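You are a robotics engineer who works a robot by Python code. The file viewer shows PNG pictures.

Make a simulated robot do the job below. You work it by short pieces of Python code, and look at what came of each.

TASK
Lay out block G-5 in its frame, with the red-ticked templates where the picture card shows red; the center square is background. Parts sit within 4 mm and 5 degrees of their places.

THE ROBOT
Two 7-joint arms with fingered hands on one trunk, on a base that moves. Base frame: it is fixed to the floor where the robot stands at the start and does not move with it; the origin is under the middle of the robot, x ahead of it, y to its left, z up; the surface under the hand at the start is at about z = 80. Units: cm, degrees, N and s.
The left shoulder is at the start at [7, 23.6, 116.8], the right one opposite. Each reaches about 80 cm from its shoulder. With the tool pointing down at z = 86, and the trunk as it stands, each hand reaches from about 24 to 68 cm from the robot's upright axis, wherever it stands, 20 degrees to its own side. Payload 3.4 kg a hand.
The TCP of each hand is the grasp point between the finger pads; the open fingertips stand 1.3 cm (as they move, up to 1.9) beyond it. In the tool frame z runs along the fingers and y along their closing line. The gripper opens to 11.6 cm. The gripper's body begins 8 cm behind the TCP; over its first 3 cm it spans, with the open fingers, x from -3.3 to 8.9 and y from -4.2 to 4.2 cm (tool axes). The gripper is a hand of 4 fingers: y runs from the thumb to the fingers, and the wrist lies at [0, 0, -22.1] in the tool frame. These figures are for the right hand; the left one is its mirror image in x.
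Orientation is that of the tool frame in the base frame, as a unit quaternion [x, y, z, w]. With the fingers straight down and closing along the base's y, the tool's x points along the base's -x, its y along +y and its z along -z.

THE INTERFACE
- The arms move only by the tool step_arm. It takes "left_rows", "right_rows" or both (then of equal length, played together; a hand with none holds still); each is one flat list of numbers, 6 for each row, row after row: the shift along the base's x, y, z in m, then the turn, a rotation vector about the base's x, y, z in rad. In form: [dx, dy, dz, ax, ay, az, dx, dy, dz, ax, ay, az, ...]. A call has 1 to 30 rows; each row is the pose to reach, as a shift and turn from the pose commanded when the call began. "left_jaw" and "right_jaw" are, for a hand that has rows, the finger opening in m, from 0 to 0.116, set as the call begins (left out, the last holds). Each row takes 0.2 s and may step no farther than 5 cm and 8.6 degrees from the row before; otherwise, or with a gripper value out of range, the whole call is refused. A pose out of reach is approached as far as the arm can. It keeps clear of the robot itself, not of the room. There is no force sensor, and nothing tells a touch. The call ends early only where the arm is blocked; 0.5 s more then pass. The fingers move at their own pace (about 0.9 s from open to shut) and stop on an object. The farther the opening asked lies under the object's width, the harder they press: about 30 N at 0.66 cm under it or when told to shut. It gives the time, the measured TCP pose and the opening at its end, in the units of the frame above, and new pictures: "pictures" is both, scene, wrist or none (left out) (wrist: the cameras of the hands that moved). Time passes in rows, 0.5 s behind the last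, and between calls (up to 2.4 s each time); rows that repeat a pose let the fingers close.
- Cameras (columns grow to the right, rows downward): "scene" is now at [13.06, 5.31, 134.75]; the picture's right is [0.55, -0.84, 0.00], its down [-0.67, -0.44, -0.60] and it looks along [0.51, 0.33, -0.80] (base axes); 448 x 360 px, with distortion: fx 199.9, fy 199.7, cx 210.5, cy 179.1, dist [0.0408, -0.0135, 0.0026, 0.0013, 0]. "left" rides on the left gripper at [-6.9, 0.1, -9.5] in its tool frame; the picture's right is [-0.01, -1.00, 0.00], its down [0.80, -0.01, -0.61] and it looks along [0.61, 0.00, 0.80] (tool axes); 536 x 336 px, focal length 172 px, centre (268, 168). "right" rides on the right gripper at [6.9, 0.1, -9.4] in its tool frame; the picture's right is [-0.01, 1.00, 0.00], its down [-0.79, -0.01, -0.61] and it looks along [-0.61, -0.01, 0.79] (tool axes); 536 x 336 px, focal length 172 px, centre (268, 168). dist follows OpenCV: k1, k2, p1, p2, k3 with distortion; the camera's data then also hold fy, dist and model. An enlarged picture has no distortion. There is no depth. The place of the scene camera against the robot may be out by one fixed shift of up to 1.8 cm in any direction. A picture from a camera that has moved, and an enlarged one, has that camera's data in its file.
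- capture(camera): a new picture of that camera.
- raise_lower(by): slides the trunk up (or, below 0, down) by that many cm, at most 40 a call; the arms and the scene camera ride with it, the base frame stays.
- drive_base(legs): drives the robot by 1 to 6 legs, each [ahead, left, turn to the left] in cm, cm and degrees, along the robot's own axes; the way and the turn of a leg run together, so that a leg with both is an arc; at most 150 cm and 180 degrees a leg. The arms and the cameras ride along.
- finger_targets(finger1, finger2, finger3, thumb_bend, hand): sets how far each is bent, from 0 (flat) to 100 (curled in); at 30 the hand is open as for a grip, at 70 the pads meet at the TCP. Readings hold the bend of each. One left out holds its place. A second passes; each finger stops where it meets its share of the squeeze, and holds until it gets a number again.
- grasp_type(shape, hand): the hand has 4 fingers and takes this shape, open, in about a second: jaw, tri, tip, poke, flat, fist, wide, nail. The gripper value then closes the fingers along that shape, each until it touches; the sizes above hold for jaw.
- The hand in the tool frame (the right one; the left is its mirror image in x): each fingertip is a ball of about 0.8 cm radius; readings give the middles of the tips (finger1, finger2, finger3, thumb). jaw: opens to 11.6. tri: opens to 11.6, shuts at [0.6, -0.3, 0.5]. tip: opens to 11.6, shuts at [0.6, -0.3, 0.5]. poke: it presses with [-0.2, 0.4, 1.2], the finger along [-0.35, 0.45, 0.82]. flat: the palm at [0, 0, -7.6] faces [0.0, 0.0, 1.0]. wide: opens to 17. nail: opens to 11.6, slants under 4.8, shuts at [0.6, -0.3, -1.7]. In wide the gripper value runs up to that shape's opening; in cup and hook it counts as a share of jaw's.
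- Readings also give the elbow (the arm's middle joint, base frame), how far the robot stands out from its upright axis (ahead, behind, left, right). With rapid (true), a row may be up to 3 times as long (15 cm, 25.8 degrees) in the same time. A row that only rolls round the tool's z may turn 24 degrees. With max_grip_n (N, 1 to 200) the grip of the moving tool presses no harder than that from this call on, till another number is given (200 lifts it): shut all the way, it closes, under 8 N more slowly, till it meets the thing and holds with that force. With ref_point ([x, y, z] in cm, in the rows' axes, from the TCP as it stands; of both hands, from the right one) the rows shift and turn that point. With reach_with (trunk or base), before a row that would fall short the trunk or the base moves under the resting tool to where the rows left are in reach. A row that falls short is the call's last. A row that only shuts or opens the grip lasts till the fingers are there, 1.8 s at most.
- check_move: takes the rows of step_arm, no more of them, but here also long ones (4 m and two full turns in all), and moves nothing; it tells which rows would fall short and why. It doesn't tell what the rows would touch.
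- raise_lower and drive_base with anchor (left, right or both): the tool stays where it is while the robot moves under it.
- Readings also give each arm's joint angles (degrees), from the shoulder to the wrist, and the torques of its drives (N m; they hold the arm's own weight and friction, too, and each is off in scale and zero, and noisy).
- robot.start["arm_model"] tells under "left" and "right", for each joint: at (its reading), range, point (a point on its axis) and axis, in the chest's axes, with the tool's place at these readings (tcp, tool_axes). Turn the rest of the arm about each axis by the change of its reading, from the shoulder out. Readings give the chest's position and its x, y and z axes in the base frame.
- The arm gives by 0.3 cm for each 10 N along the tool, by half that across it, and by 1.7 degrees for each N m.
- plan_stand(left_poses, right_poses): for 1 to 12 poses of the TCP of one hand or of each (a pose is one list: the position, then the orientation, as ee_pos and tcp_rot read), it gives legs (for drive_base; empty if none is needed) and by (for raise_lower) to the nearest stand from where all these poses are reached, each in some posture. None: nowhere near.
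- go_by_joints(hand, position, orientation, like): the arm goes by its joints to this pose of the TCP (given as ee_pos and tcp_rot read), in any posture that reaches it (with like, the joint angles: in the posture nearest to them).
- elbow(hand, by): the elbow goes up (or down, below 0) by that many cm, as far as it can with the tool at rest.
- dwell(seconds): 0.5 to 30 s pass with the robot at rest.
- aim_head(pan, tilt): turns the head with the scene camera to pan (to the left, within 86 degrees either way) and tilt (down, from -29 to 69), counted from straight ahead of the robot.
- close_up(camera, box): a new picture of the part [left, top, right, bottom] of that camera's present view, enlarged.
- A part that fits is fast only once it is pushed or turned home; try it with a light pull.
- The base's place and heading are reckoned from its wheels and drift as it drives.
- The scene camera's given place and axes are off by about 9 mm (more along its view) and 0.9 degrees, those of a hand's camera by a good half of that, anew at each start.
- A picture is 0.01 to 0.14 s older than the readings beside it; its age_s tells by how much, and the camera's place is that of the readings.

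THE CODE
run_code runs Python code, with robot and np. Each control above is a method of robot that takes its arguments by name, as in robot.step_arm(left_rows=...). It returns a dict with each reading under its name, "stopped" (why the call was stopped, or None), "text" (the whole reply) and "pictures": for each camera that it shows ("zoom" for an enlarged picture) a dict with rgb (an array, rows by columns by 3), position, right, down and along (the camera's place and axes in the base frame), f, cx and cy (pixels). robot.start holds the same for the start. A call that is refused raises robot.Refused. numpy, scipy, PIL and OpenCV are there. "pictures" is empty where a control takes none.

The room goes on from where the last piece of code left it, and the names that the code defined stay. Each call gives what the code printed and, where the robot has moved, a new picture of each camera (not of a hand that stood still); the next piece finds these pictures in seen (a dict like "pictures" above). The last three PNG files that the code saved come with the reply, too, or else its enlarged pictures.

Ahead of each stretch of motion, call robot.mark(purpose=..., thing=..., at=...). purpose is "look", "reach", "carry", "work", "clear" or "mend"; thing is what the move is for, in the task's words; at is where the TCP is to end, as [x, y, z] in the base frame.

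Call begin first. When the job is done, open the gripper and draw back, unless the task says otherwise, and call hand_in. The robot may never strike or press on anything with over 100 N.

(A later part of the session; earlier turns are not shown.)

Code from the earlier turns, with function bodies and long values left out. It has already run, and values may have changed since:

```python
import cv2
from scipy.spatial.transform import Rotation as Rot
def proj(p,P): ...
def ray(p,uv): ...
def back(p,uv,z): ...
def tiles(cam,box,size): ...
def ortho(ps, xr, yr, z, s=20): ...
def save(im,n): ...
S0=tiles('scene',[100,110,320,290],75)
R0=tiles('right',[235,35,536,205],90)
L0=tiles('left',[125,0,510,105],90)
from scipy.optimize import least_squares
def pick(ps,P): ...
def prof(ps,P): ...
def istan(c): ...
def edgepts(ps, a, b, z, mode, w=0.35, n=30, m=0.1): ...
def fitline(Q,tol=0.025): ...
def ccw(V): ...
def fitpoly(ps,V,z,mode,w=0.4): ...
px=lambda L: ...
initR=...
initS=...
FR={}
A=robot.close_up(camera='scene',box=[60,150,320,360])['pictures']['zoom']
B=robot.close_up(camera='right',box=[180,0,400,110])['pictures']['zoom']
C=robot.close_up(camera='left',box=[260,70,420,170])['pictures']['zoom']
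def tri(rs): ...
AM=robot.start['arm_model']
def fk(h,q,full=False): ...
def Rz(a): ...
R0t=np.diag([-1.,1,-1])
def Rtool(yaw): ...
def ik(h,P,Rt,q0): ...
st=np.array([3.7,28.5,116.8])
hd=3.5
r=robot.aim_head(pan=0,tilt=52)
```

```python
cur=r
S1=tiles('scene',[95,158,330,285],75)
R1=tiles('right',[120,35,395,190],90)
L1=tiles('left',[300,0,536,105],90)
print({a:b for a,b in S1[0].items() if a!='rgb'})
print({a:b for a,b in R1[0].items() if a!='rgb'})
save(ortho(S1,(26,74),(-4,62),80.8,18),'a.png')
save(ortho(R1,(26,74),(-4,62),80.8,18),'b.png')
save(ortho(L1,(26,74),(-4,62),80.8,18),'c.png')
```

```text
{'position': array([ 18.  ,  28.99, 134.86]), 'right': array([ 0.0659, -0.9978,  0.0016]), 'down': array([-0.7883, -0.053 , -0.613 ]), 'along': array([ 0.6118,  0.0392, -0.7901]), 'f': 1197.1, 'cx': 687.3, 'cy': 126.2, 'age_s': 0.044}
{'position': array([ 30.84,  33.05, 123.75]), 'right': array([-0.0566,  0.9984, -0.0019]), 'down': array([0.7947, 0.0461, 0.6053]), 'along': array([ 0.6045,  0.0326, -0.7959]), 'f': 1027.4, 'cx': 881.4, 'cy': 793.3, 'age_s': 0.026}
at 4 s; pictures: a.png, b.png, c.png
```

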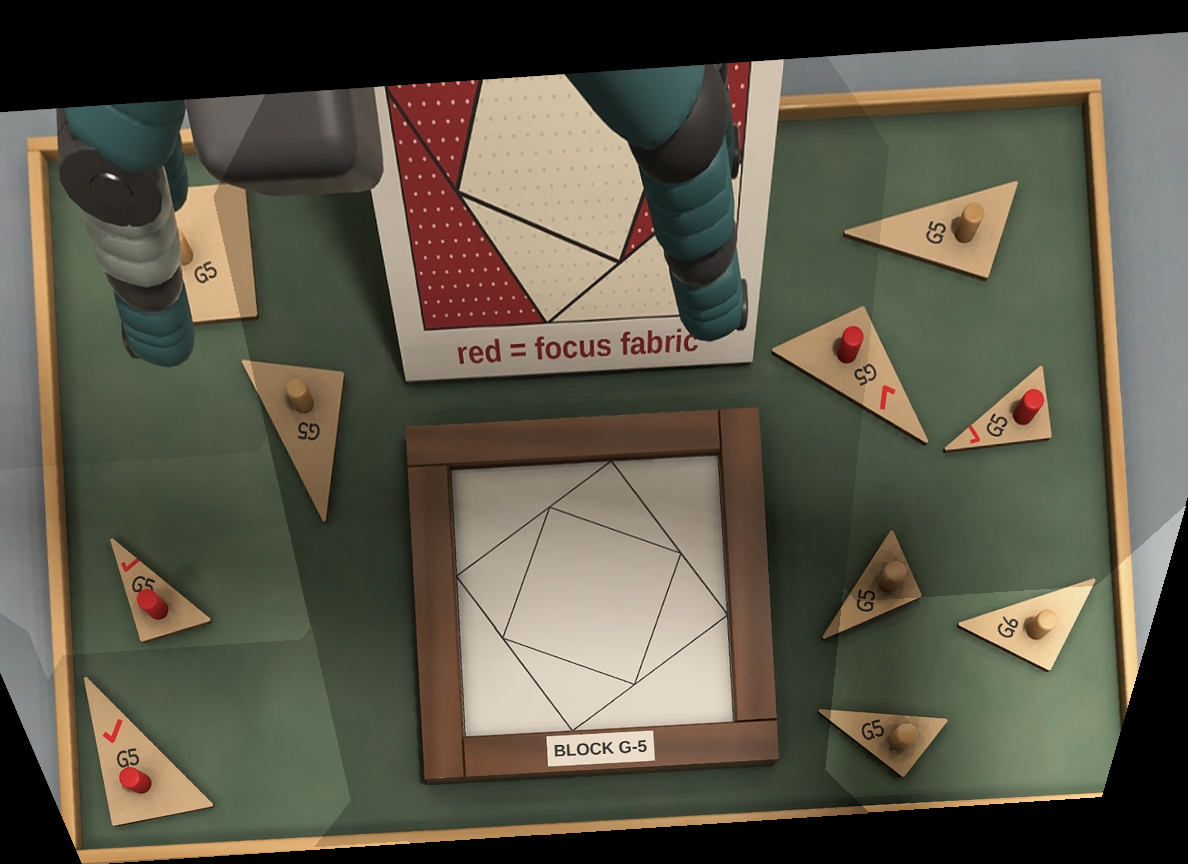

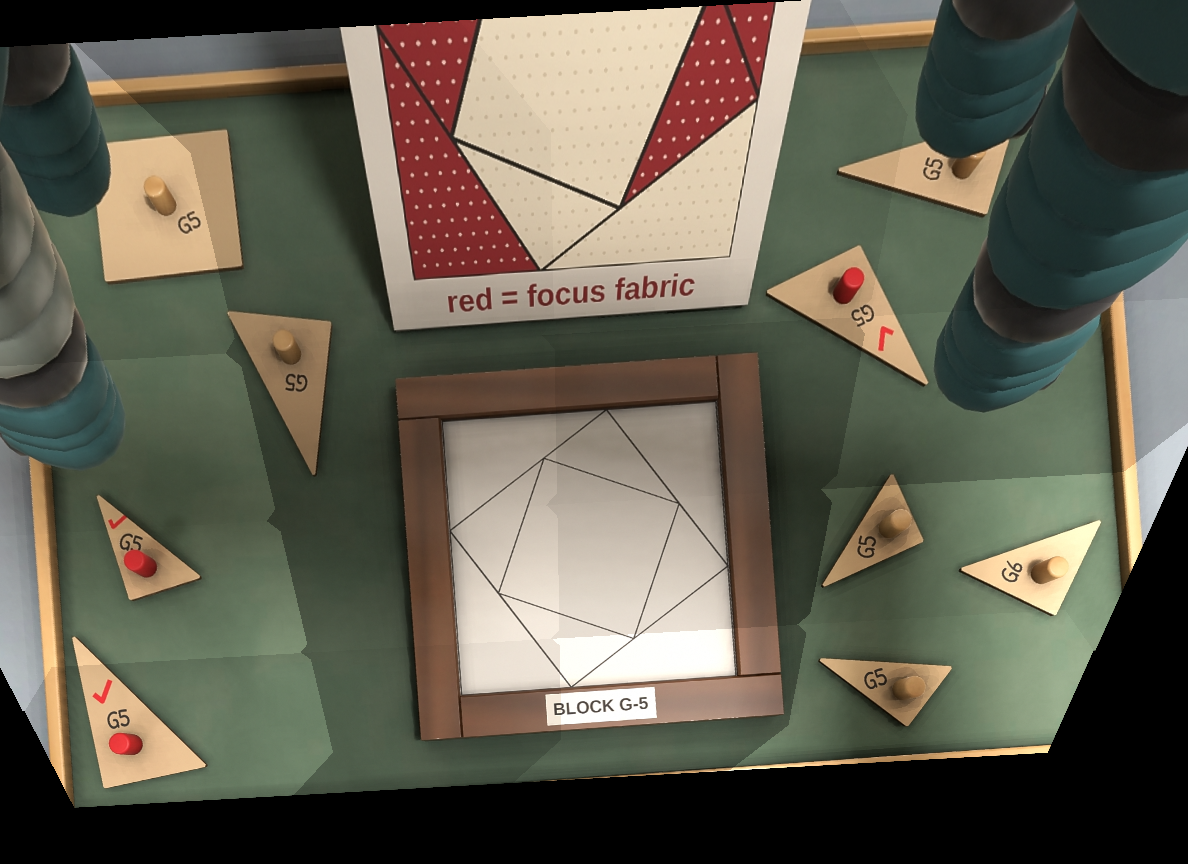

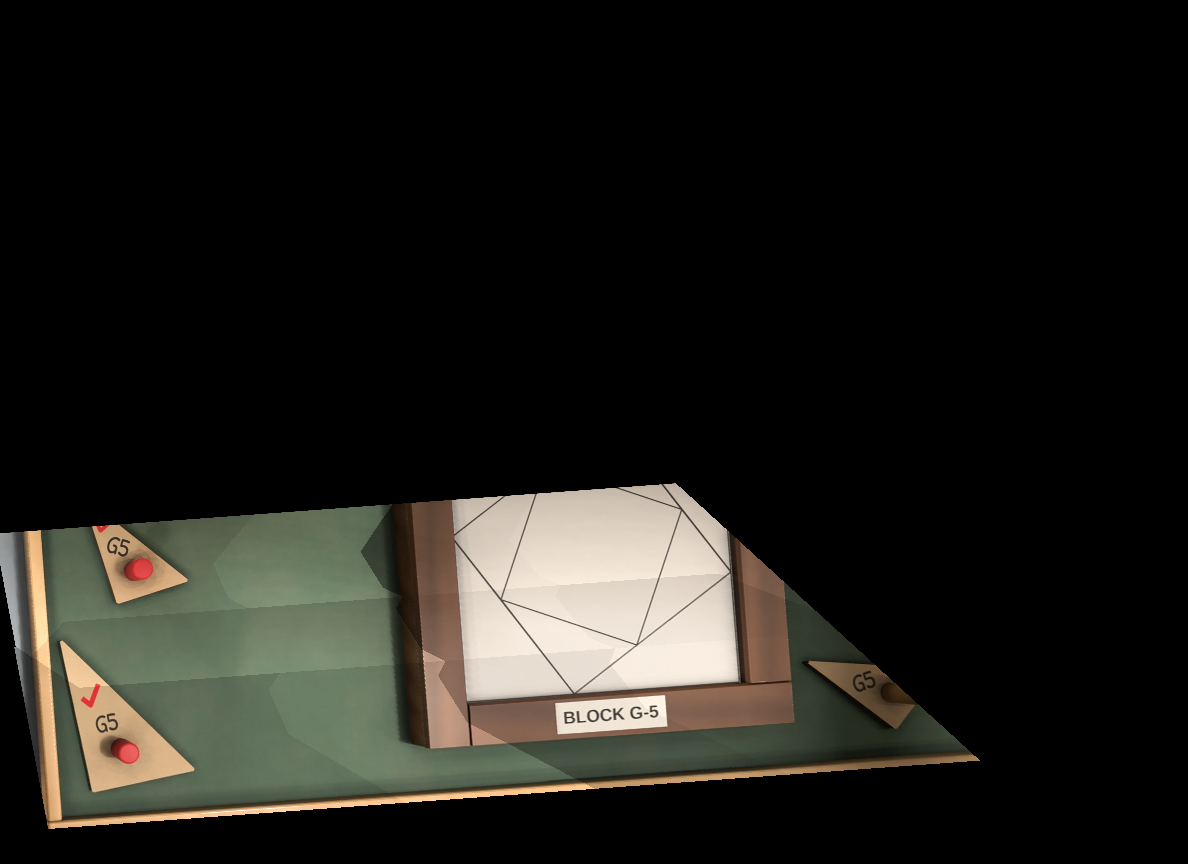

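```python
def camR(p):
    M=np.c_[p['right'],p['down'],p['along']];u,s,vt=np.linalg.svd(M);return u@vt
VIEWS=[]
def mkview(name,cam,ps,epoch=1):
    v=dict(name=name,cam=cam,ps=ps,pos=ps[0]['position'].copy(),R=camR(ps[0]),epoch=epoch,obs=[],d=np.zeros(6));return v
def addobs(v,obj,Ls,z,pos=None,R=None):
    pos=v['pos'] if pos is None else pos;R=v['R'] if R is None else R
    for i,L in enumerate(Ls):
        if L is None or len(L[2])<8: continue
        K=L[2];s=(K-L[0])@L[1];E=np.array([L[0]+L[1]*s.min(),L[0]+L[1]*s.max()])
        d=(np.c_[E,[z,z]]-pos)@R;v['obs'].append((obj,i,d/d[:,2:]))
initS1=dict(bpL=px([(344,372),(242,360),(325,522)]),srL=px([(141,641),(211,620),(111,538)]),brL=px([(113,825),(214,805),(85,676)]),bpR=px([(987,278),(1018,181),(844,233)]),brR=px([(864,306),(772,349),(928,443)]),srR=px([(1051,437),(1042,366),(944,450)]),sp1=px([(921,596),(892,530),(822,638)]),sp2=px([(903,776),(948,719),(818,710)]),g6=px([(1049,670),(1095,579),(958,624)]),mid=px([(612,461),(457,577),(573,730),(727,615)]),inn=px([(550,507),(503,638),(635,684),(681,553)]))
initR1=dict(sq=px([(91,143),(105,281),(242,267),(227,130)]),bpL=px([(331,322),(228,312),(314,475)]),srL=px([(130,600),(201,577),(97,495)]),brL=px([(104,788),(206,765),(73,636)]),brR=px([(860,246),(767,292),(928,385)]),sp1=px([(923,541),(892,474),(823,586)]),sp2=px([(907,725),(952,667),(820,659)]),g6=px([(1056,614),(1101,520),(960,570)]),mid=px([(607,410),(450,530),(571,686),(727,566)]),inn=px([(544,458),(499,593),(634,638),(679,503)]))
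initL1=dict(srL=px([(117,603),(188,580),(84,498)]),brL=px([(92,792),(195,770),(60,640)]),mid=px([(610,414),(454,538),(574,693),(731,572)]),inn=px([(547,464),(501,600),(637,645),(682,509)]))
initL0=dict(brL=px([(101,788),(204,764),(68,634)]),sp2=px([(909,723),(955,663),(821,656)]),mid=px([(610,408),(451,530),(573,687),(732,566)]),inn=px([(546,457),(500,593),(636,638),(682,502)]))
for nm,cam,ps,ep,init,z in (('R0','right',R0,0,initR,80.5),('S0','scene',S0,0,initS,80.5),('L0','left',L0,0,initL0,80.5),('R1','right',R1,1,initR1,80.8),('S1','scene',S1,1,initS1,80.8),('L1','left',L1,1,initL1,80.8)):
    v=mkview(nm,cam,ps,ep)
    for k,V in init.items():
        V,ok,Ls=fitpoly(ps,V,z,'line' if k in('mid','inn') else 'tan');addobs(v,k,Ls,z)
    VIEWS.append(v);print(nm,len(v['obs']))
KIND=dict(sq='sq',bpL='big',brL='big',bpR='big',brR='big',srL='small',srR='small',sp1='small',sp2='small',g6='g6')
def shape(kind,G):
    if kind=='sq': s=G['sq'][0]/2;return np.array([[s,s],[-s,s],[-s,-s],[s,-s]])
    a,b=G[kind];r_=(a+b-np.hypot(a,b))/2      # origin at the incentre, x along the long leg
    return np.array([[-r_,r_],[-r_,r_-b],[a-r_,r_]])
def place(V,ps): return V@Rz(ps[2])[:2,:2].T+ps[:2]
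def pattern(G):
    L_,t1,t2=G['pat'];h=L_/2
    C=np.array([[h,-h],[h,h],[-h,h],[-h,-h]])  # far-right, far-left, near-left, near-right
    M=C+t1*(np.roll(C,-1,0)-C);I=M+t2*(np.roll(M,-1,0)-M);return C,M,I
def poly(obj,G):
    if obj in('mid','inn','out'): return place(pattern(G)[['out','mid','inn'].index(obj)],G['frame']),G['z'][1]
    base=obj.split('@')[0]
    return place(shape(KIND[base],G),G[obj]),(G['z'][0] if '@' not in obj else G['z'][2])
G=dict(big=np.array([8.7,5.8]),small=np.array([6.26,4.17]),g6s=None,sq=None)
G={'big':np.array([8.7,5.8]),'small':np.array([6.26,4.17]),'pat':np.array([15,.4,.4]),'z':np.array([81.3,81.2,81.5]),'frame':np.array([43.5,29.3,3.8]),'ep':np.zeros(3),'left':np.zeros(6),'right':np.zeros(6),'s_sq':np.array([7.5]),'s_g6':np.array([5.9,5.9])}
def shape(kind,G):
    if kind=='sq': s=G['s_sq'][0]/2;return np.array([[s,s],[-s,s],[-s,-s],[s,-s]])
    a,b=G['s_g6' if kind=='g6' else kind];r_=(a+b-np.hypot(a,b))/2
    return np.array([[-r_,r_],[-r_,r_-b],[a-r_,r_]])
for k in KIND:
    V=FR[k][0]
    if k=='sq': d=V[0]-V[1]
    else: d=V[2]-V[0]
    th=np.degrees(np.arctan2(d[1],d[0]));G[k]=np.r_[(V-place(shape(KIND[k],G),[0,0,th])).mean(0),th]
def campose(v,G,d=None):
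    d=v['d'] if d is None else d
    pos,R=v['pos'],v['R']
    if v['cam']!='scene':
        m=G[v['cam']];pos=pos+R@m[:3];R=R@Rot.from_rotvec(np.radians(m[3:])).as_matrix()
    pos=pos+d[:3];R=Rot.from_rotvec(np.radians(d[3:])).as_matrix()@R
    if v['epoch']==0:
        Q=Rz(G['ep'][2]);pos=Q@pos+np.r_[G['ep'][:2],0];R=Q@R
    return pos,R
def resid(v,G,d,cache):
    pos,R=campose(v,G,d);out=[]
    for obj,i,D in v['obs']:
        if obj not in cache: cache[obj]=poly(obj,G)
        V,z=cache[obj];a=V[i];b=V[(i+1)%len(V)]
        n=np.cross(np.r_[a,z]-pos,np.r_[b,z]-pos);n/=np.linalg.norm(n)
        W=D@R.T;dist=np.linalg.norm(np.r_[(a+b)/2,z]-pos)
        out.append(W@n/np.linalg.norm(W,axis=1)/np.hypot(0.0003,0.008/dist))
    return np.concatenate(out) if out else np.zeros(0)
def BA(verbose=True):
    from scipy.sparse import lil_matrix
    keys=list(G);sz=[len(G[k]) for k in keys];n0=sum(sz)
    x=np.concatenate([G[k] for k in keys]+[v['d'] for v in VIEWS]).astype(float)
    def un(x):
        g={};i=0
        for k,s in zip(keys,sz): g[k]=x[i:i+s];i+=s
        return g
    def sig(v): return np.array([1.5]*3+[1.]*3) if v['cam']=='scene' else np.array([v.get('sp',0.07)]*3+[0.12]*3)
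    def pri(g): return np.r_[g['left']/([.35]*3+[.4]*3),g['right']/([.35]*3+[.4]*3),g['ep']/[1,1,1],(g['z'][2]-g['z'][1]-0.3)/0.2]
    def f(x):
        g=un(x);c={};return np.concatenate([resid(v,g,x[n0+6*j:n0+6*j+6],c) for j,v in enumerate(VIEWS)]+[x[n0+6*j:n0+6*j+6]/sig(v) for j,v in enumerate(VIEWS)]+[pri(g)])
    ns=[2*len(v['obs']) for v in VIEWS];off=np.r_[0,np.cumsum(ns)];no=off[-1]
    for it in range(6):
        r0=f(x);J=np.zeros((len(r0),len(x)));g=un(x)
        for i in range(n0):
            y=x.copy();y[i]+=1e-5;J[:,i]=(f(y)-r0)/1e-5
        c={}
        for j,v in enumerate(VIEWS):
            for a in range(6):
                d=x[n0+6*j:n0+6*j+6].copy();d[a]+=1e-5
                J[off[j]:off[j+1],n0+6*j+a]=(resid(v,g,d,c)-r0[off[j]:off[j+1]])/1e-5;J[no+6*j+a,n0+6*j+a]=1/sig(v)[a]
        w=np.ones(len(r0))
        if it>0: w[:no]=1/np.sqrt(1+(r0[:no]/2.5)**2)
        Jw=J*w[:,None];H=Jw.T@Jw+1e-6*np.eye(len(x));dx=np.linalg.solve(H,-Jw.T@(w*r0));x+=dx
        if it>1 and np.abs(dx).max()<5e-3: break
    r0=f(x);G.update({k:a.copy() for k,a in un(x).items()});SD=un(np.sqrt(np.diag(np.linalg.inv(H))))
    for j,v in enumerate(VIEWS): v['d']=x[n0+6*j:n0+6*j+6].copy();v['rms']=np.sqrt(np.mean(r0[off[j]:off[j+1]]**2))
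    if verbose:
        for k in keys: print(k,np.round(G[k],2),'+-',np.round(SD[k],2))
        for v in VIEWS: print(v['name'],len(v['obs']),round(v['rms'],2),np.round(v['d'],2))
    return SD
np.set_printoptions(suppress=True,linewidth=170)
SD=BA()
```

```text
R0 38
S0 33
L0 10
R1 32
S1 35
L1 14
big [8.96 5.98] +- [0.11 0.08]
small [6.43 4.29] +- [0.08 0.06]
pat [0.95 8.25 0.39] +- [185.4  838.24   0.01]
z [80.28 81.1  81.4 ] +- [0.59 0.57 0.61]
frame [ 43.31  29.43 -92.85] +- [  0.31   0.36 512.82]
ep [-0.42  0.14 -0.  ] +- [0.17 0.39 0.12]
left [ 0.05 -0.18 -0.1   0.12 -0.11  0.08] +- [0.32 0.27 0.25 0.22 0.21 0.23]
right [ 0.04 -0.31 -0.16 -0.38  0.1   0.02] +- [0.31 0.26 0.25 0.1  0.17 0.21]
s_sq [7.81] +- [0.1]
s_g6 [6.06 6.07] +- [0.08 0.08]
sq [63.05 53.3   6.48] +- [0.46 0.29 0.29]
bpL [ 54.6   46.22 174.09] +- [0.37 0.27 0.28]
brL [32.57 55.1  12.1 ] +- [0.26 0.27 0.27]
bpR [65.07  8.38 73.38] +- [0.51 0.58 0.29]
brR [  57.98   15.08 -153.89] +- [0.43 0.5  0.28]
srL [42.58 54.32 17.78] +- [0.29 0.27 0.28]
srR [54.57  4.91 97.85] +- [0.42 0.61 0.29]
sp1 [ 44.76  12.55 114.48] +- [0.33 0.52 0.28]
sp2 [35.66 11.82 52.78] +- [0.3  0.53 0.28]
g6 [42.19  4.03 64.09] +- [0.34 0.62 0.29]
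R0 38 4.85 [-0.02 -0.02 -0.03 -0.04 -0.05  0.03]
S0 33 4.66 [ 1.24  0.11  0.9   0.3  -0.59  0.88]
L0 10 7.91 [ 0.01  0.02 -0.    0.04 -0.02 -0.03]
R1 32 6.84 [ 0.    0.02  0.03  0.05  0.02 -0.02]
S1 35 5.23 [ 1.45  0.03  0.88 -0.01 -0.71  0.87]
L1 14 7.89 [-0.   -0.02  0.   -0.04  0.01  0.02]
at 4 s; pictures: none, as the robot has not moved
```

```python
def pattern(G):
    L_=G['pat'][0];h=L_/2;t1=t2=0.4
    C=np.array([[h,-h],[h,h],[-h,h],[-h,-h]])
    M=C+t1*(np.roll(C,-1,0)-C);I=M+t2*(np.roll(M,-1,0)-M);return C,M,I
G['pat']=np.array([15.]);G['frame']=np.array([43.5,29.3,3.8]);G['z']=np.array([80.8,80.6,80.9])
SD=BA()
```

```text
big [8.97 5.98] +- [0.11 0.07]
small [6.44 4.29] +- [0.08 0.05]
pat [15.15] +- [0.19]
z [80.24 81.14 81.44] +- [0.57 0.56 0.6 ]
frame [43.39 29.47  4.04] +- [0.29 0.35 0.26]
ep [-0.43  0.11 -0.01] +- [0.17 0.38 0.11]
left [ 0.05 -0.16 -0.09  0.19 -0.13  0.06] +- [0.32 0.27 0.25 0.14 0.17 0.21]
right [ 0.04 -0.3  -0.14 -0.38  0.09  0.02] +- [0.31 0.25 0.25 0.1  0.17 0.21]
s_sq [7.82] +- [0.1]
s_g6 [6.07 6.07] +- [0.08 0.08]
sq [63.1  53.29  6.46] +- [0.44 0.28 0.28]
bpL [ 54.64  46.21 174.07] +- [0.36 0.27 0.27]
brL [32.59 55.1  12.09] +- [0.25 0.26 0.27]
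bpR [65.11  8.34 73.37] +- [0.49 0.58 0.28]
brR [  58.02   15.05 -153.9 ] +- [0.42 0.5  0.27]
srL [42.61 54.32 17.77] +- [0.27 0.26 0.28]
srR [54.6   4.87 97.83] +- [0.41 0.61 0.29]
sp1 [ 44.78  12.52 114.46] +- [0.33 0.52 0.28]
sp2 [35.68 11.79 52.77] +- [0.3  0.52 0.27]
g6 [42.21  3.98 64.07] +- [0.34 0.61 0.29]
R0 38 0.21 [-0.02 -0.02 -0.03 -0.04 -0.05  0.03]
S0 33 0.22 [ 1.25  0.12  0.91  0.3  -0.58  0.87]
L0 10 0.24 [ 0.01  0.02 -0.01  0.05 -0.02 -0.04]
R1 32 0.16 [ 0.    0.02  0.03  0.04  0.02 -0.03]
S1 35 0.26 [ 1.46  0.02  0.89 -0.02 -0.7   0.86]
L1 14 0.16 [-0.   -0.02  0.01 -0.05  0.    0.02]
at 4 s; pictures: none, as the robot has not moved
```

```python
def cps(v,G_=None):
    pos,R=campose(v,G if G_ is None else G_);out=[]
    for p in v['ps']:
        q=dict(p);q.update(position=pos,right=R[:,0],down=R[:,1],along=R[:,2]);out.append(q)
    return out
def VW(n): return [v for v in VIEWS if v['name']==n][-1]
def orthoF(ps,c,ang,half,z,s):
    n=int(2*half*s);t=half-(np.arange(n)+.5)/s;U,V=np.meshgrid(t,t,indexing='ij')
    XY=np.stack([U,V],-1)@Rz(ang)[:2,:2].T+np.array(c[:2]);P=np.concatenate([XY,np.full(U.shape+(1,),z)],-1)
    out=np.zeros((n,n,3),np.uint8);best=np.zeros((n,n))
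    for p in ps:
        uv=proj(p,P);H,W=p['rgb'].shape[:2]
        m=np.minimum(np.minimum(uv[...,0],W-1-uv[...,0]),np.minimum(uv[...,1],H-1-uv[...,1]));m[((P-p['position'])@p['along'])<=0]=-1
        k=m>best
        if not k.any(): continue
        im=cv2.remap(np.ascontiguousarray(p['rgb']),(uv[...,0]-.5).astype(np.float32),(uv[...,1]-.5).astype(np.float32),cv2.INTER_CUBIC)
        out[k]=im[k];best[k]=m[k]
    return out
for n,f_ in (('R1','a.png'),('L1','b.png'),('R0','c.png')):
    save(orthoF(cps(VW(n)),G['frame'],G['frame'][2],12,G['z'][1],45),f_)
```

```text
at 4 s; pictures: a.png, b.png, c.png
```

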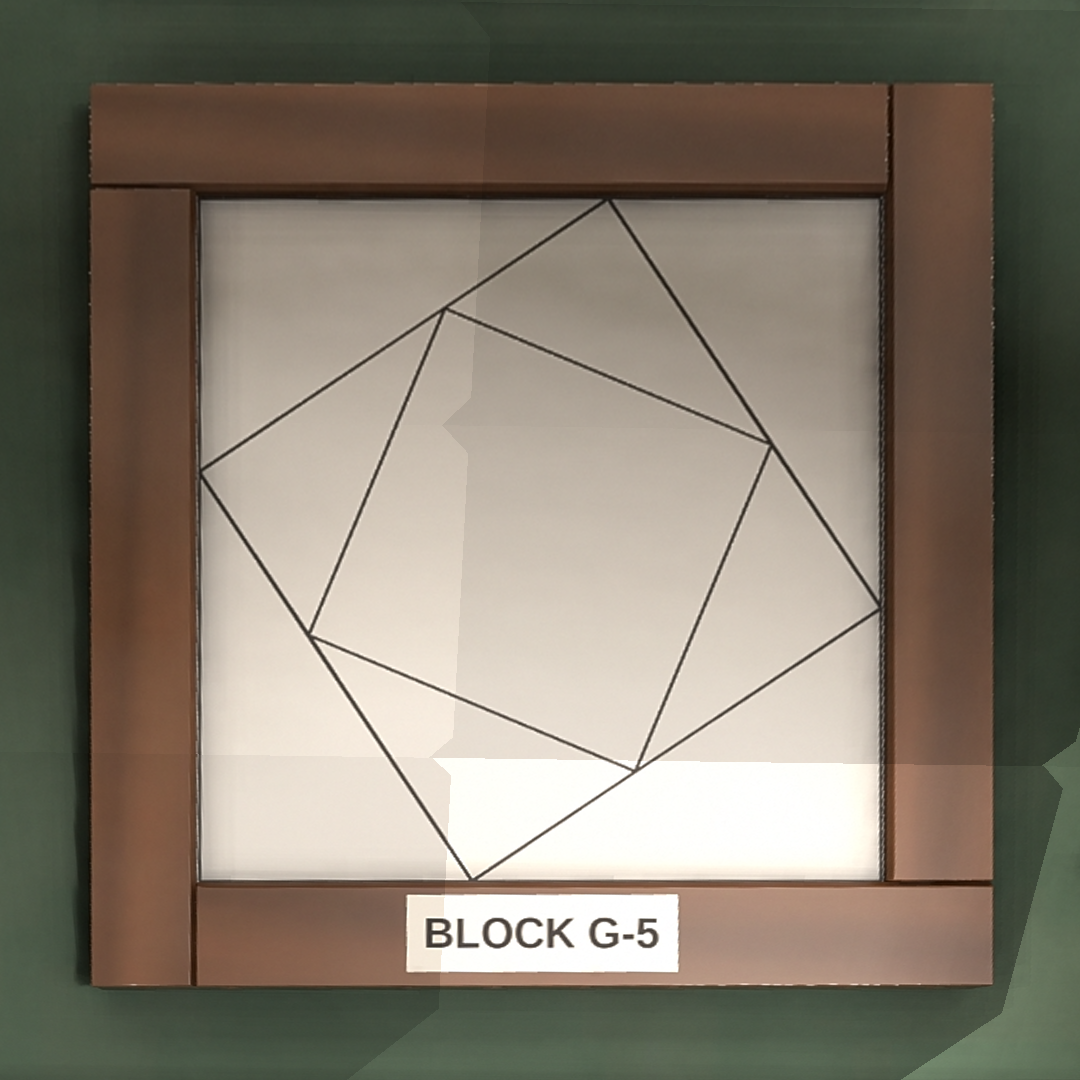

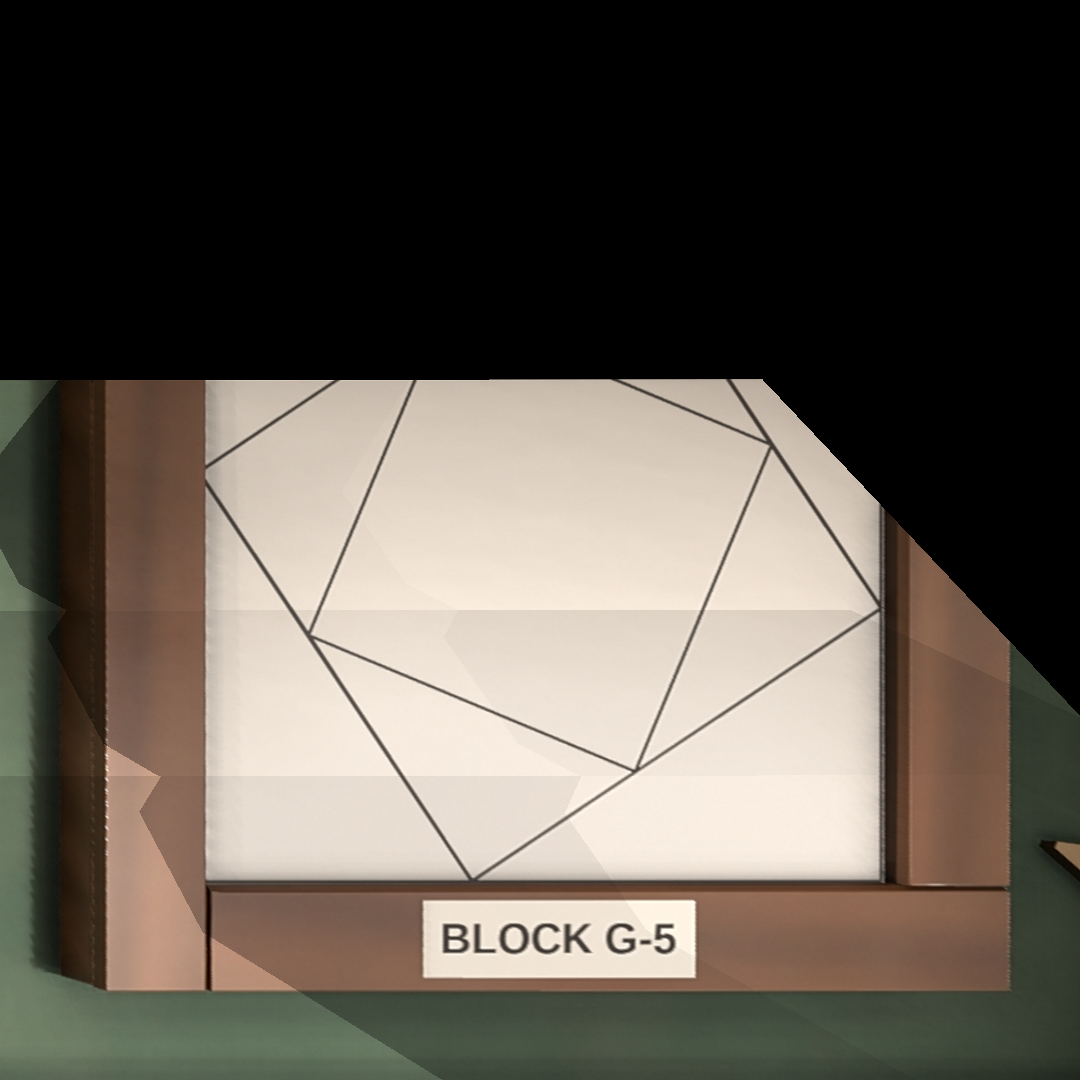

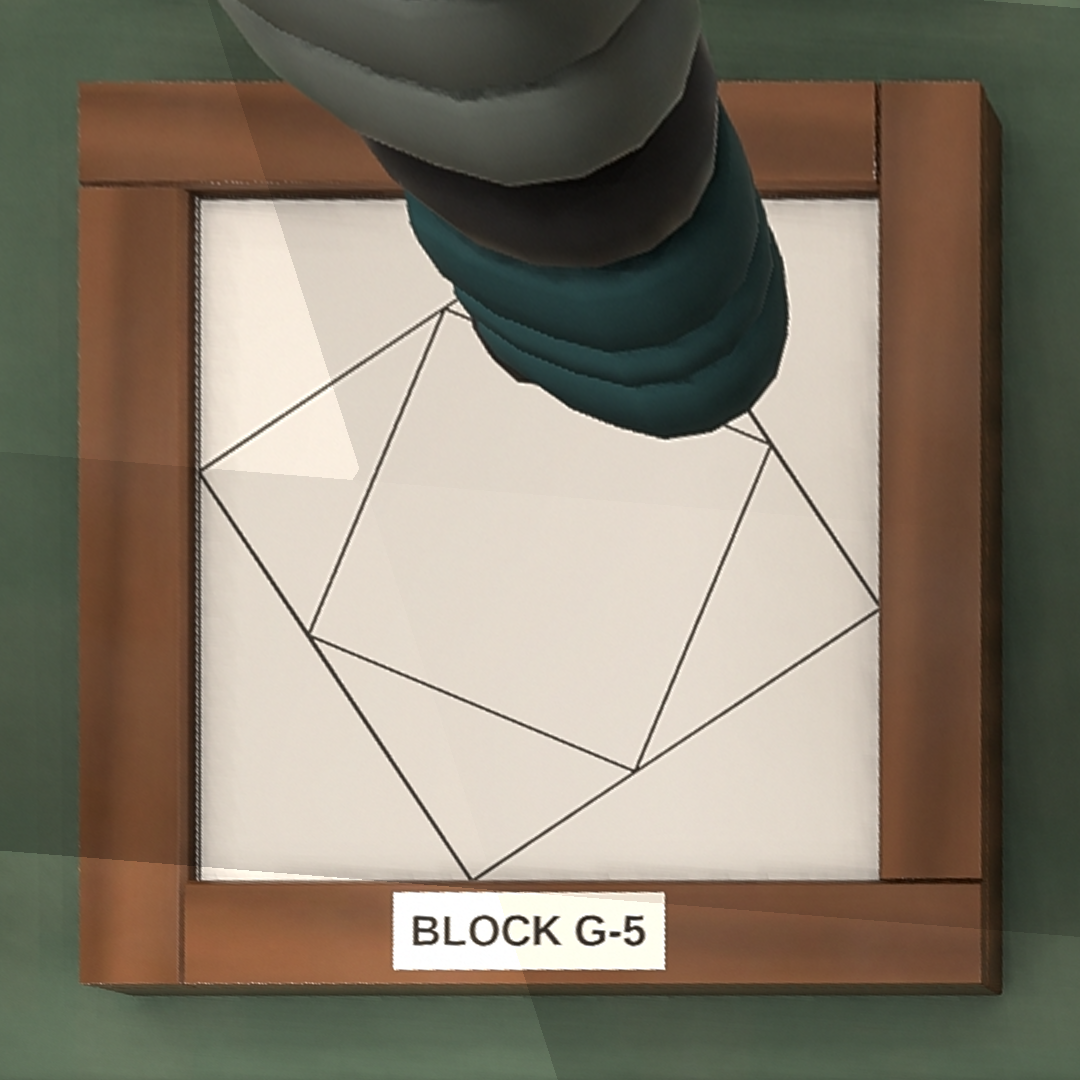

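```python
robot.mark(purpose='reach',thing='plain large template G5 (far right)',at=[65.1,8.3,81.0])
r=robot.grasp_type(shape='tip',hand='right');print(r['text']);cur=r
```

```text
t: 5.2
left_ee_pos: [32.43, 66.57, 109.95]
left_tcp_rot: [-0.032, 0.999, -0.001, -0.001]
left_opening: 11.58
left_shape: jaw
left_bend: [30.0, 30.0, 30.0, 30.0]
left_fingertips: [[-1.91, 6.55, 0.54], [1.93, 6.63, 0.42], [1.92, -6.59, 0.51], [-1.93, -6.59, 0.49]]
left_joint angles: [47.7, 97.6, -18.5, 125.9, -67.5, 110.1, -54.4]
left_joint torques: [4.07, 5.99, 4.78, -2.07, -0.05, -0.04, 0.0]
left_elbow: [6.83, 79.02, 120.72]
right_ee_pos: [37.79, 33.32, 114.29]
right_tcp_rot: [-0.033, 0.999, -0.001, 0.0]
right_opening: 11.6
right_shape: tip
right_bend: [30.0, 30.0, 30.0, 30.0]
right_fingertips: [[1.9, 6.54, 0.44], [-1.82, 6.54, 0.42], [-1.91, -6.58, 0.53], [1.89, -6.61, 0.49]]
right_joint angles: [100.3, 6.6, -64.3, 95.6, 104.1, -115.3, 4.5]
right_joint torques: [15.44, 1.32, 5.86, -1.2, 0.04, 0.15, -0.11]
right_elbow: [39.11, 5.86, 122.97]
trunk travel left (down, up): [-67.5, 26.5]
robot x, y, heading: [3.61, 27.52, 4.0]
stands out: [41.4, 26.3, 57.9, 30.2]
chest position: [3.52, 28.02, 116.8]
chest axes: [[0.9979, 0.0654, -0.002], [-0.0654, 0.9979, -0.0015], [0.0019, 0.0017, 1.0]]
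head pan, tilt: [0.0, 52.1]
at 5 s; pictures: scene
```

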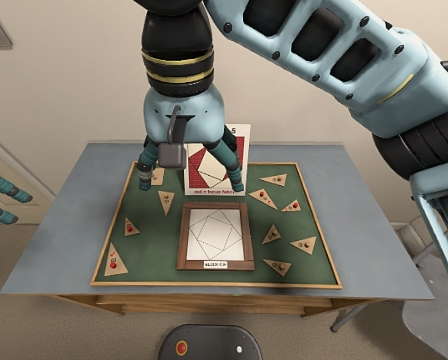

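```python
def corr(p,v):
    pos,R=campose(v,G);q=dict(p);q.update(position=pos,right=R[:,0],down=R[:,1],along=R[:,2]);return q
s0=corr(robot.start['pictures']['scene'],VW('S0'))
r1=corr(robot.capture(camera='right')['pictures']['right'],VW('R1'))
T2=lambda a,ua,b,ub: tri([(a['position'],ray(a,ua)),(b['position'],ray(b,ub))])
print('card top right',T2(s0,[267,110],r1,[211,232]),'top left',T2(s0,[211,93],r1,[293,232]))
print('card bottom',back(r1,[220,148],80),back(r1,[287,147],80))
ims=[]
for k in ('brL','sp1','bpL'):
    ims.append(np.hstack([orthoF(cps(VW(n)),G[k],0,3,G['z'][0],60) for n in ('R0','R1','S0')]))
im=np.vstack(ims)
for i in range(3):
    for j in range(3): cv2.circle(im,(180+360*i,180+360*j),39,(0,255,255),1)
save(im,'a.png')
for n in ('R0','R1','S0'): print(n,campose(VW(n),G)[0])
```

```text
card top right [ 68.42623523  21.61420839 100.32720289] top left [ 66.82905049  41.06076622 100.55801899]
card bottom [57.53681861 20.52229001 80.        ] [56.08947669 40.12454371 80.        ]
R0 [ 26.96902806   3.61271798 123.67746247]
R1 [ 30.51317177  33.0912453  123.71302852]
S0 [ 13.88861546   5.52781087 135.66304545]
at 5 s; pictures: a.png
```

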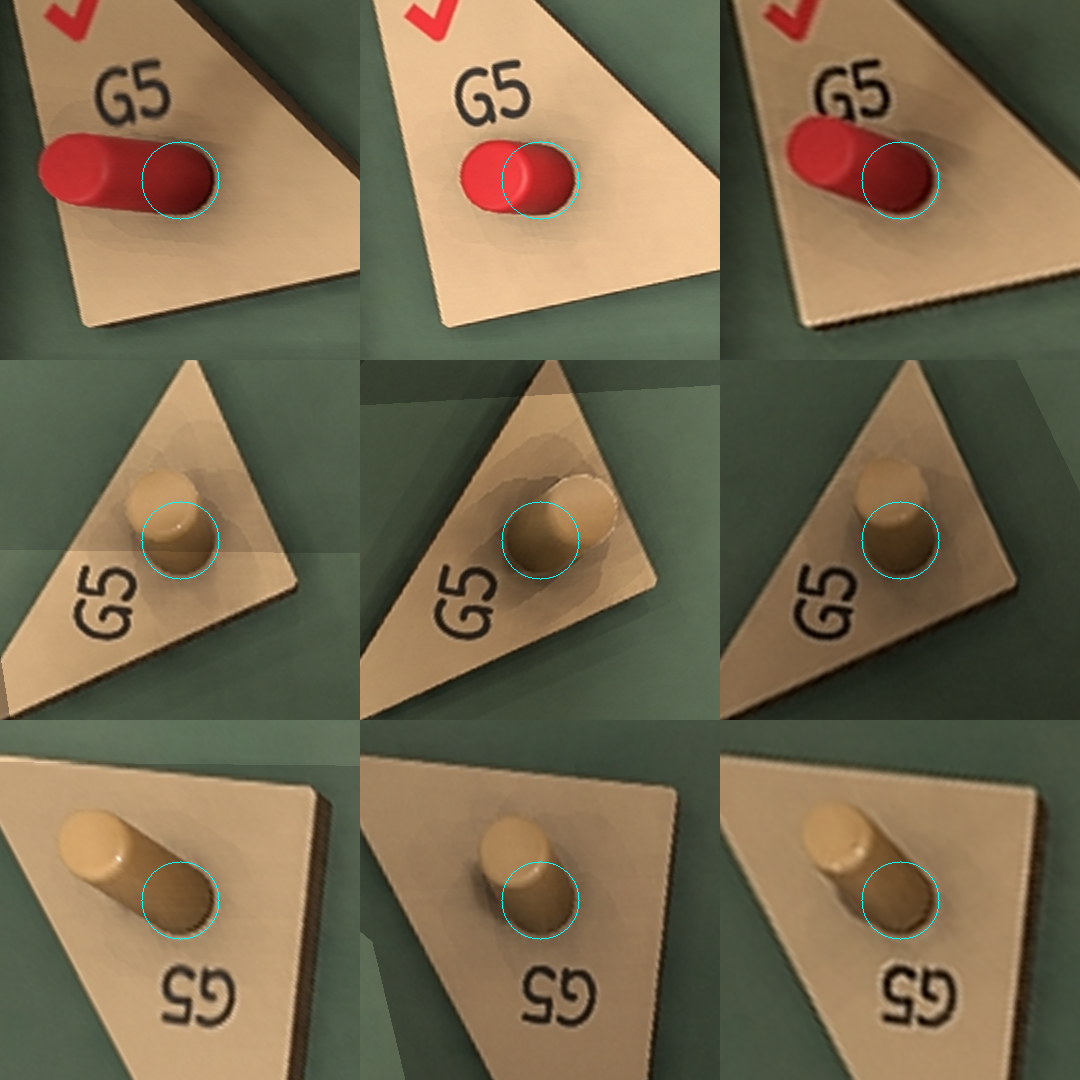

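```python
from scipy.interpolate import CubicSpline, PchipInterpolator
from scipy.spatial.transform import Slerp
def meas(h,r=None):
    r=cur if r is None else r
    return np.array(r[h+'_ee_pos'],float),Rot.from_quat(r[h+'_tcp_rot']).as_matrix()
CMD={h:meas(h) for h in('left','right')}
SX={'right':1.,'left':-1.}
def RT(h,yaw,tilt=0.):
    # tilt>0: the wrist leans to the camera's side, the spare fingers rise
    return Rtool(yaw)@Rot.from_euler('y',-SX[h]*tilt,degrees=True).as_matrix()
def rounded(W,rad):
    W=[np.array(w,float) for w in W];out=[W[0]]
    for i in range(1,len(W)-1):
        a,b,c=W[i-1:i+2];la=np.linalg.norm(a-b);lc=np.linalg.norm(c-b)
        ra=min(rad,la*(0.5 if i>1 else 0.7));rc=min(rad,lc*(0.5 if i<len(W)-2 else 0.7))
        p0=b+(a-b)/la*ra;p2=b+(c-b)/lc*rc
        for t in np.linspace(0,1,15): out.append((1-t)**2*p0+2*t*(1-t)*b+t*t*p2)
    out.append(W[-1]);return np.array(out)
def mkpath(h,W,R1_,n=None,v=3.2,w=6.5,rad=8,turn=(0,1),rv=None,off=np.zeros(3)):
    P0,R0_=CMD[h];C=rounded([P0+R0_@off]+list(W),rad)
    s=np.r_[0,np.cumsum(np.linalg.norm(np.diff(C,axis=0),axis=1)+1e-9)]
    rv=Rot.from_matrix(R1_@R0_.T).as_rotvec() if rv is None else rv
    def gen(n):
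        u=np.arange(1,n+1)/n;e=0.25*u+0.75*(0.5-0.5*np.cos(np.pi*u))
        P=np.c_[[np.interp(e*s[-1],s,C[:,i]) for i in range(3)]].T
        k=np.clip((u-turn[0])/(turn[1]-turn[0]),0,1);k=0.6*k+0.4*(0.5-0.5*np.cos(np.pi*k))
        Rs=[Rot.from_rotvec(rv*a).as_matrix()@R0_ for a in k]
        return [(p-R@off,R) for p,R in zip(P,Rs)]
    if n is None:
        n=int(max(2,np.ceil(s[-1]*1.43/(v*1.35)),np.ceil(np.degrees(np.linalg.norm(rv))*1.23/(w*1.23)/(turn[1]-turn[0]))))
    return gen(n)
def rows(h,path):
    P0,R0_=CMD[h];return [float(x) for p,R in path for x in np.r_[(p-P0)/100,Rot.from_matrix(R@R0_.T).as_rotvec()]]
def go(paths,jaw={},show=True,**kw):
    global cur
    n=max(len(p) for p in paths.values());a={}
    for h,p in paths.items():
        p=list(p)+[p[-1]]*(n-len(p));a[h+'_rows']=rows(h,p)
        if h in jaw: a[h+'_jaw']=jaw[h]/100
    r=robot.step_arm(**a,**kw);cur=r
    for h,p in paths.items():
        CMD[h]=p[-1];P,R=meas(h)
        if show: print(h,'n',n,'t',r['t'],'err',np.round(P-CMD[h][0],2),np.round(np.degrees(Rot.from_matrix(R@CMD[h][1].T).as_rotvec()),2),'open',r[h+'_opening'],'q',r[h+'_joint angles'],'\n  tips',r[h+'_fingertips'],r[h+'_bend'])
    if r['stopped']: print('STOPPED',r['stopped'],r['text'])
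    return r
Rh=RT('right',-10);Ph=np.r_[G['bpR'][:2],88.0]-Rh@[1.9,0,0]
path=mkpath('right',[(52,10,102),Ph],Rh,rad=14)
print(len(path),robot.check_move(right_rows=rows('right',path))['text'])
```

```text
17 every row is in reach
right fingertips at the last pose, as now bent (base frame): [[66.1, 14.7, 87.6], [69.9, 14.1, 87.6], [67.6, 1.1, 87.5], [63.8, 1.7, 87.6]]
at 5 s; pictures: scene
```

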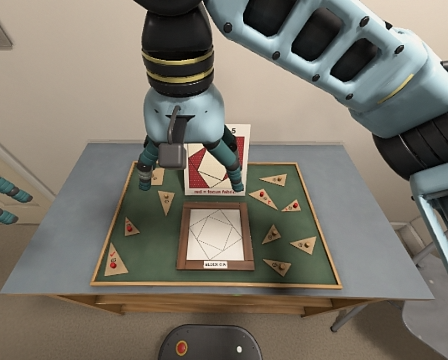

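```python
r=go({'right':path},{'right':2.6},max_grip_n=8)
print(r['chest position'],r['right_elbow'])
```

```text
right n 17 t 9.1 err [-0.22 -0.1   0.03] [0.15 0.45 0.13] open 2.75 q [83.6, 25.1, -91.0, 46.7, 88.6, -83.6, -54.7] 
  tips [[1.85, 2.11, 0.39], [-1.86, 2.09, 0.38], [-1.9, -2.11, 0.45], [1.86, -2.06, 0.43]] [61.0, 61.0, 61.0, 61.0]
[3.67, 27.97, 116.86] [38.22, -2.41, 113.81]
at 9 s; pictures: scene, right
```

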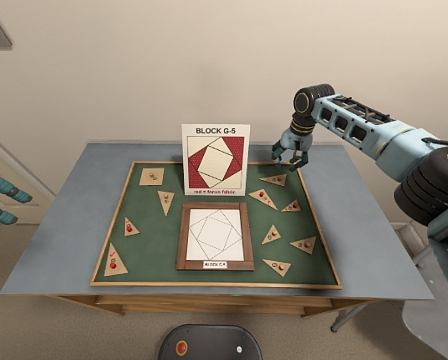

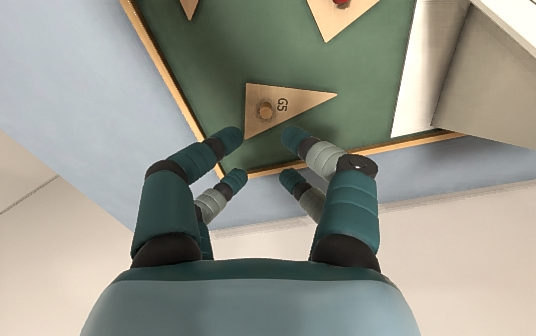

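```python
def tiles_for(cam,v0,pts,size=90,mg=6):
    # only the tiles that cover the given points
    W,H=(448,360) if cam=='scene' else (536,336);w=size;h=size*H/W
    q=dict(v0);P=np.array(pts);ok=((P-q['position'])@q['along'])>1
    uv=proj(q,P[ok]);uv=uv[(uv[:,0]>0)&(uv[:,0]<W)&(uv[:,1]>0)&(uv[:,1]<H)]
    sx=w*0.8;sy=h*0.72;cells=set()
    for du in(-mg,0,mg):
        for dv in(-mg,0,mg): cells|={(int(a//sx),int(b//sy)) for a,b in np.clip(uv+[du,dv],0,[W-1,H-1])}
    out=[]
    for i,j in sorted(cells):
        x=min(max((i+.5)*sx-w/2,0),W-w);y=min(max((j+.5)*sy-h/2,0),H-h)
        out.append(robot.close_up(camera=cam,box=[int(x),int(y),int(x+w),int(y+h)])['pictures']['zoom'])
    return out
def outline(V,z,n=12):
    return [np.r_[V[i]+s*(V[(i+1)%len(V)]-V[i]),z] for i in range(len(V)) for s in np.linspace(0,1,n)]
def observe(v,objs,w):
    v['obs']=[];ps=cps(v);pos,R=campose(v,G)
    for o in objs:
        V,z=poly(o,G);Ls=[]
        for i in range(len(V)):
            a,b=V[i],V[(i+1)%len(V)]
            L=fitline(edgepts(ps,a,b,z,'line' if o in('mid','inn','out') else 'tan',w,n=40,m=0.07),0.015)
            if L is not None:
                d=(b-a)/np.linalg.norm(b-a)
                if abs(d[0]*L[1][1]-d[1]*L[1][0])>0.05 or np.ptp(L[2]@d)<1.2: L=None
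            Ls.append(L)
        addobs(v,o,Ls,z,pos,R)
def solve_view(v):
    sg=np.array([.15]*3+[.2]*3) if v['cam']!='scene' else np.array([1.5]*3+[1.]*3);c={}
    s=least_squares(lambda d:np.r_[resid(v,G,d,c),d/sg],v['d'],loss='soft_l1',f_scale=2);v['d']=s.x
def look(cam,name,objs,extra=[],w=0.6,ba=True,size=None):
    p=robot.capture(camera=cam)['pictures'][cam]
    v=mkview(name,cam,[p]);v['full']=p
    if cam=='scene': v['d']=VW('S1')['d'].copy()
    else: v['tool']=meas(cam);v['cmd']=CMD[cam];v['tips']=np.array(cur[cam+'_fingertips'])
    pts=[q for o in objs for q in outline(*poly(o,G))]+[np.r_[poly(o,G)[0].mean(0),poly(o,G)[1]] for o in objs]+list(extra)
    v['ps']=tiles_for(cam,corr(p,v),pts,size or (75 if cam=='scene' else 90))
    observe(v,objs,w)
    if v['obs']:
        solve_view(v);observe(v,objs,0.2)
    if ba and v['obs']: VIEWS.append(v)
    print(name,'tiles',len(v['ps']),'edges',[(o,i) for o,i,_ in v['obs']])
    return v
v=look('right','R2',['bpR','brR','srR'])
SD=BA()
save(orthoF(cps(v),G['bpR'],0,8,G['z'][0],55),'a.png')
robot.close_up(camera='right',box=[170,70,370,210]);
```

```text
R2 tiles 9 edges [('bpR', 0), ('bpR', 1), ('bpR', 2), ('brR', 0), ('brR', 2)]
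big [9.03 6.02] +- [0.02 0.02]
small [6.48 4.32] +- [0.02 0.01]
pat [15.25] +- [0.03]
z [79.96 80.87 81.17] +- [0.26 0.26 0.33]
frame [43.42 29.3   4.03] +- [0.23 0.23 0.14]
ep [-0.44 -0.11 -0.  ] +- [0.1  0.11 0.1 ]
left [-0.03 -0.19 -0.09  0.19 -0.14  0.08] +- [0.25 0.25 0.25 0.14 0.12 0.14]
right [-0.09 -0.35 -0.19 -0.37  0.08  0.05] +- [0.23 0.23 0.24 0.09 0.12 0.13]
s_sq [7.87] +- [0.02]
s_g6 [6.11 6.11] +- [0.03 0.03]
sq [63.28 53.28  6.45] +- [0.26 0.26 0.18]
bpL [ 54.76  46.15 174.05] +- [0.25 0.25 0.16]
brL [32.57 55.1  12.07] +- [0.25 0.24 0.15]
bpR [65.29  8.02 73.36] +- [0.24 0.24 0.16]
brR [  58.15   14.78 -153.92] +- [0.23 0.24 0.16]
srL [42.65 54.31 17.75] +- [0.25 0.24 0.18]
srR [54.71  4.53 97.82] +- [0.23 0.23 0.19]
sp1 [ 44.82  12.23 114.45] +- [0.22 0.23 0.17]
sp2 [35.66 11.5  52.75] +- [0.22 0.22 0.17]
g6 [42.24  3.64 64.06] +- [0.22 0.23 0.19]
R0 38 0.22 [-0.02 -0.02 -0.03 -0.05 -0.06  0.04]
S0 33 0.22 [ 1.1  -0.    1.01  0.3  -0.58  0.85]
L0 10 0.24 [ 0.01  0.02 -0.01  0.05 -0.02 -0.04]
R1 32 0.16 [ 0.01  0.01  0.04  0.03 -0.   -0.01]
S1 35 0.26 [ 1.34 -0.14  0.98 -0.02 -0.7   0.84]
L1 14 0.16 [-0.   -0.02  0.01 -0.05 -0.    0.03]
R2 5 0.15 [-0.01  0.01 -0.02  0.03  0.03 -0.02]
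at 9 s; pictures: a.png
```

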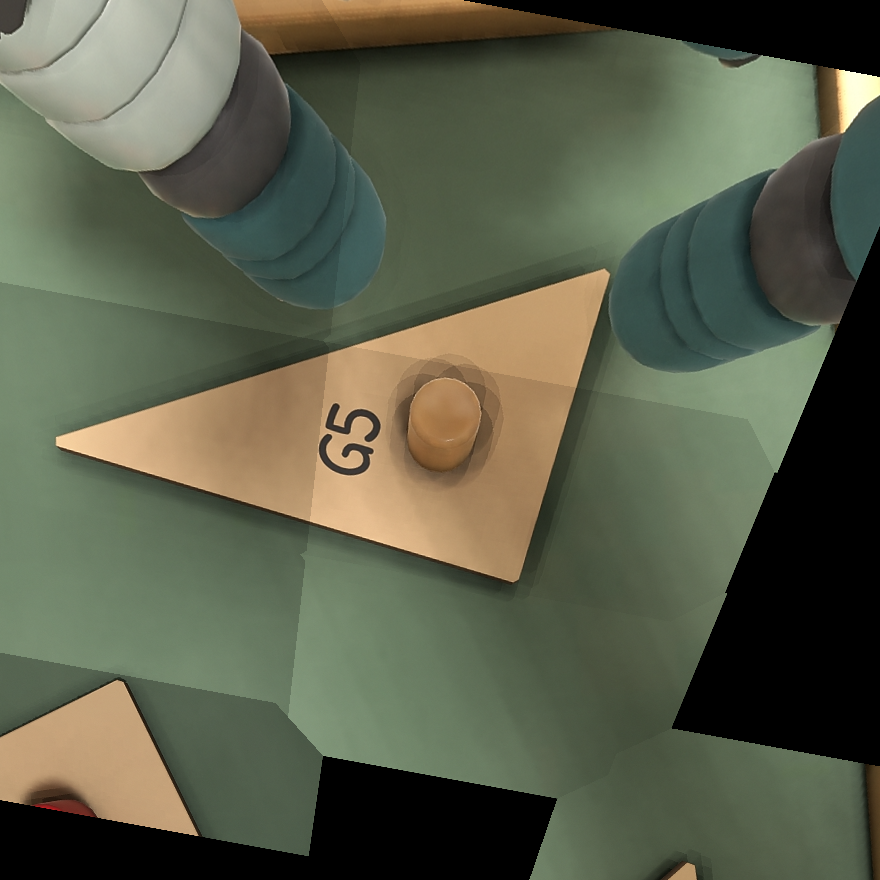

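```python
def ball_outline(p,c,r_=0.8,n=60):
    d=c-p['position'];D=np.linalg.norm(d);d=d/D;a=np.cross(d,p['right']);a/=np.linalg.norm(a);b=np.cross(d,a)
    t=np.linspace(0,2*np.pi,n);rr=r_*np.sqrt(1-(r_/D)**2)
    return proj(p,c-d*r_**2/D+rr*(np.cos(t)[:,None]*a+np.sin(t)[:,None]*b))
def draw(im,uv,col,k=1,closed=True):
    cv2.polylines(im,[np.round((uv*k-.5)*16).astype(np.int32)],closed,col,1,cv2.LINE_AA,4)
def tipview(v,box,name,k=2):
    z=corr(robot.close_up(camera=v['cam'],box=box)['pictures']['zoom'],v)
    im=cv2.resize(z['rgb'],None,fx=k,fy=k,interpolation=cv2.INTER_CUBIC);im=(255*(im/255.)**0.6).astype(np.uint8)
    P,R=v['tool'];P=P+v['d'][:3]
    for t in v['tips']: draw(im,ball_outline(z,P+R@t),(255,255,0),k)
    save(im,name);return z
zt=tipview(v,[200,115,330,197],'a.png')
robot.close_up(camera='scene',box=[260,120,325,180]);
```

```text
at 9 s; pictures: a.png
```

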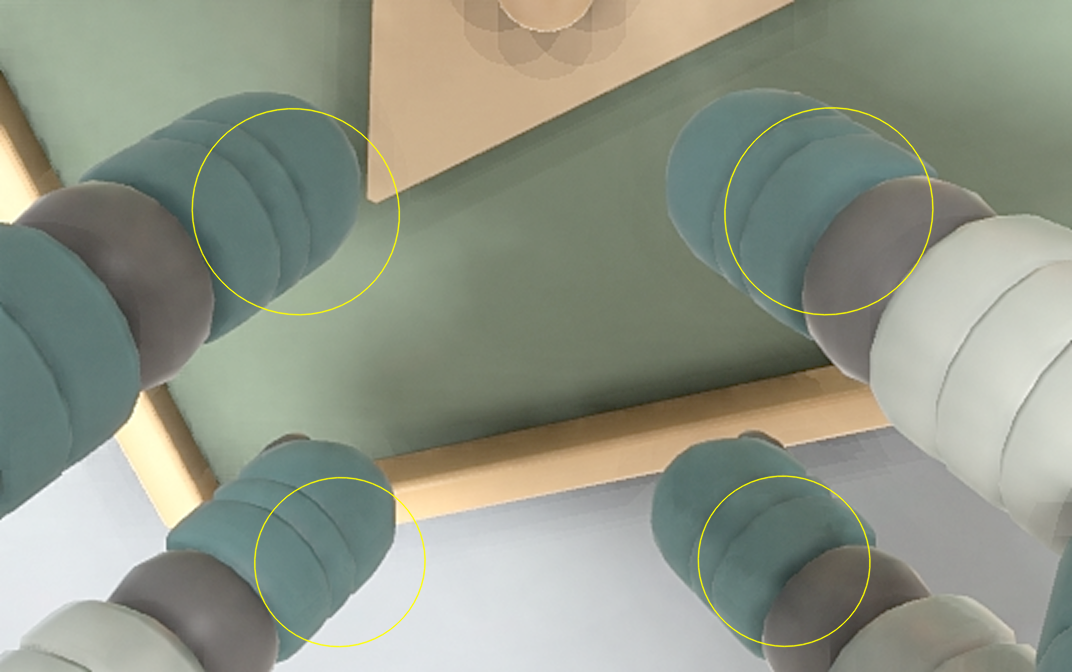

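```python
def virt(ps,box,k):
    # resample tiles into one enlarged picture of the given box
    p0=ps[0];f=172.5*k;q=dict(position=p0['position'],right=p0['right'],down=p0['down'],along=p0['along'],f=f,cx=(268-box[0])*k,cy=(168-box[1])*k)
    W,H=int((box[2]-box[0])*k),int((box[3]-box[1])*k);U,V=np.meshgrid(np.arange(W)+.5,np.arange(H)+.5)
    P=q['position']+ray(q,np.stack([U,V],-1));out=np.zeros((H,W,3),np.uint8);best=np.zeros((H,W))
    for p in ps:
        uv=proj(p,P);h_,w_=p['rgb'].shape[:2];m=np.minimum(np.minimum(uv[...,0],w_-1-uv[...,0]),np.minimum(uv[...,1],h_-1-uv[...,1]));kk=m>best
        if kk.any(): out[kk]=cv2.remap(np.ascontiguousarray(p['rgb']),(uv[...,0]-.5).astype(np.float32),(uv[...,1]-.5).astype(np.float32),cv2.INTER_CUBIC)[kk];best[kk]=m[kk]
    q['rgb']=out;return q
v1=VW('R1');v1['tool']=(np.array([37.79,33.33,114.29]),Rot.from_quat([-0.033,0.999,-0.001,0.0]).as_matrix());v1['tips']=np.array(robot.start['right_fingertips'])
ims=[];QQ=[]
for box in ([140,118,205,190],[325,118,390,190]):
    q=virt(cps(v1),box,8);im=(255*(q['rgb']/255.)**0.6).astype(np.uint8);QQ.append(q)
    for t in v1['tips']: draw(im,ball_outline(q,v1['tool'][0]+v1['tool'][1]@t),(255,255,0))
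    ims.append(im)
save(np.hstack(ims),'a.png')
z=robot.close_up(camera='scene',box=[262,125,322,173])['pictures']['zoom']
z=corr(z,VW('S1'));im=cv2.resize(z['rgb'],None,fx=2,fy=2,interpolation=cv2.INTER_CUBIC)
for t in v['tips']: draw(im,ball_outline(z,v['tool'][0]+v['tool'][1]@t),(255,255,0),2)
save(im,'b.png');zs=z
```

```text
at 9 s; pictures: a.png, b.png
```

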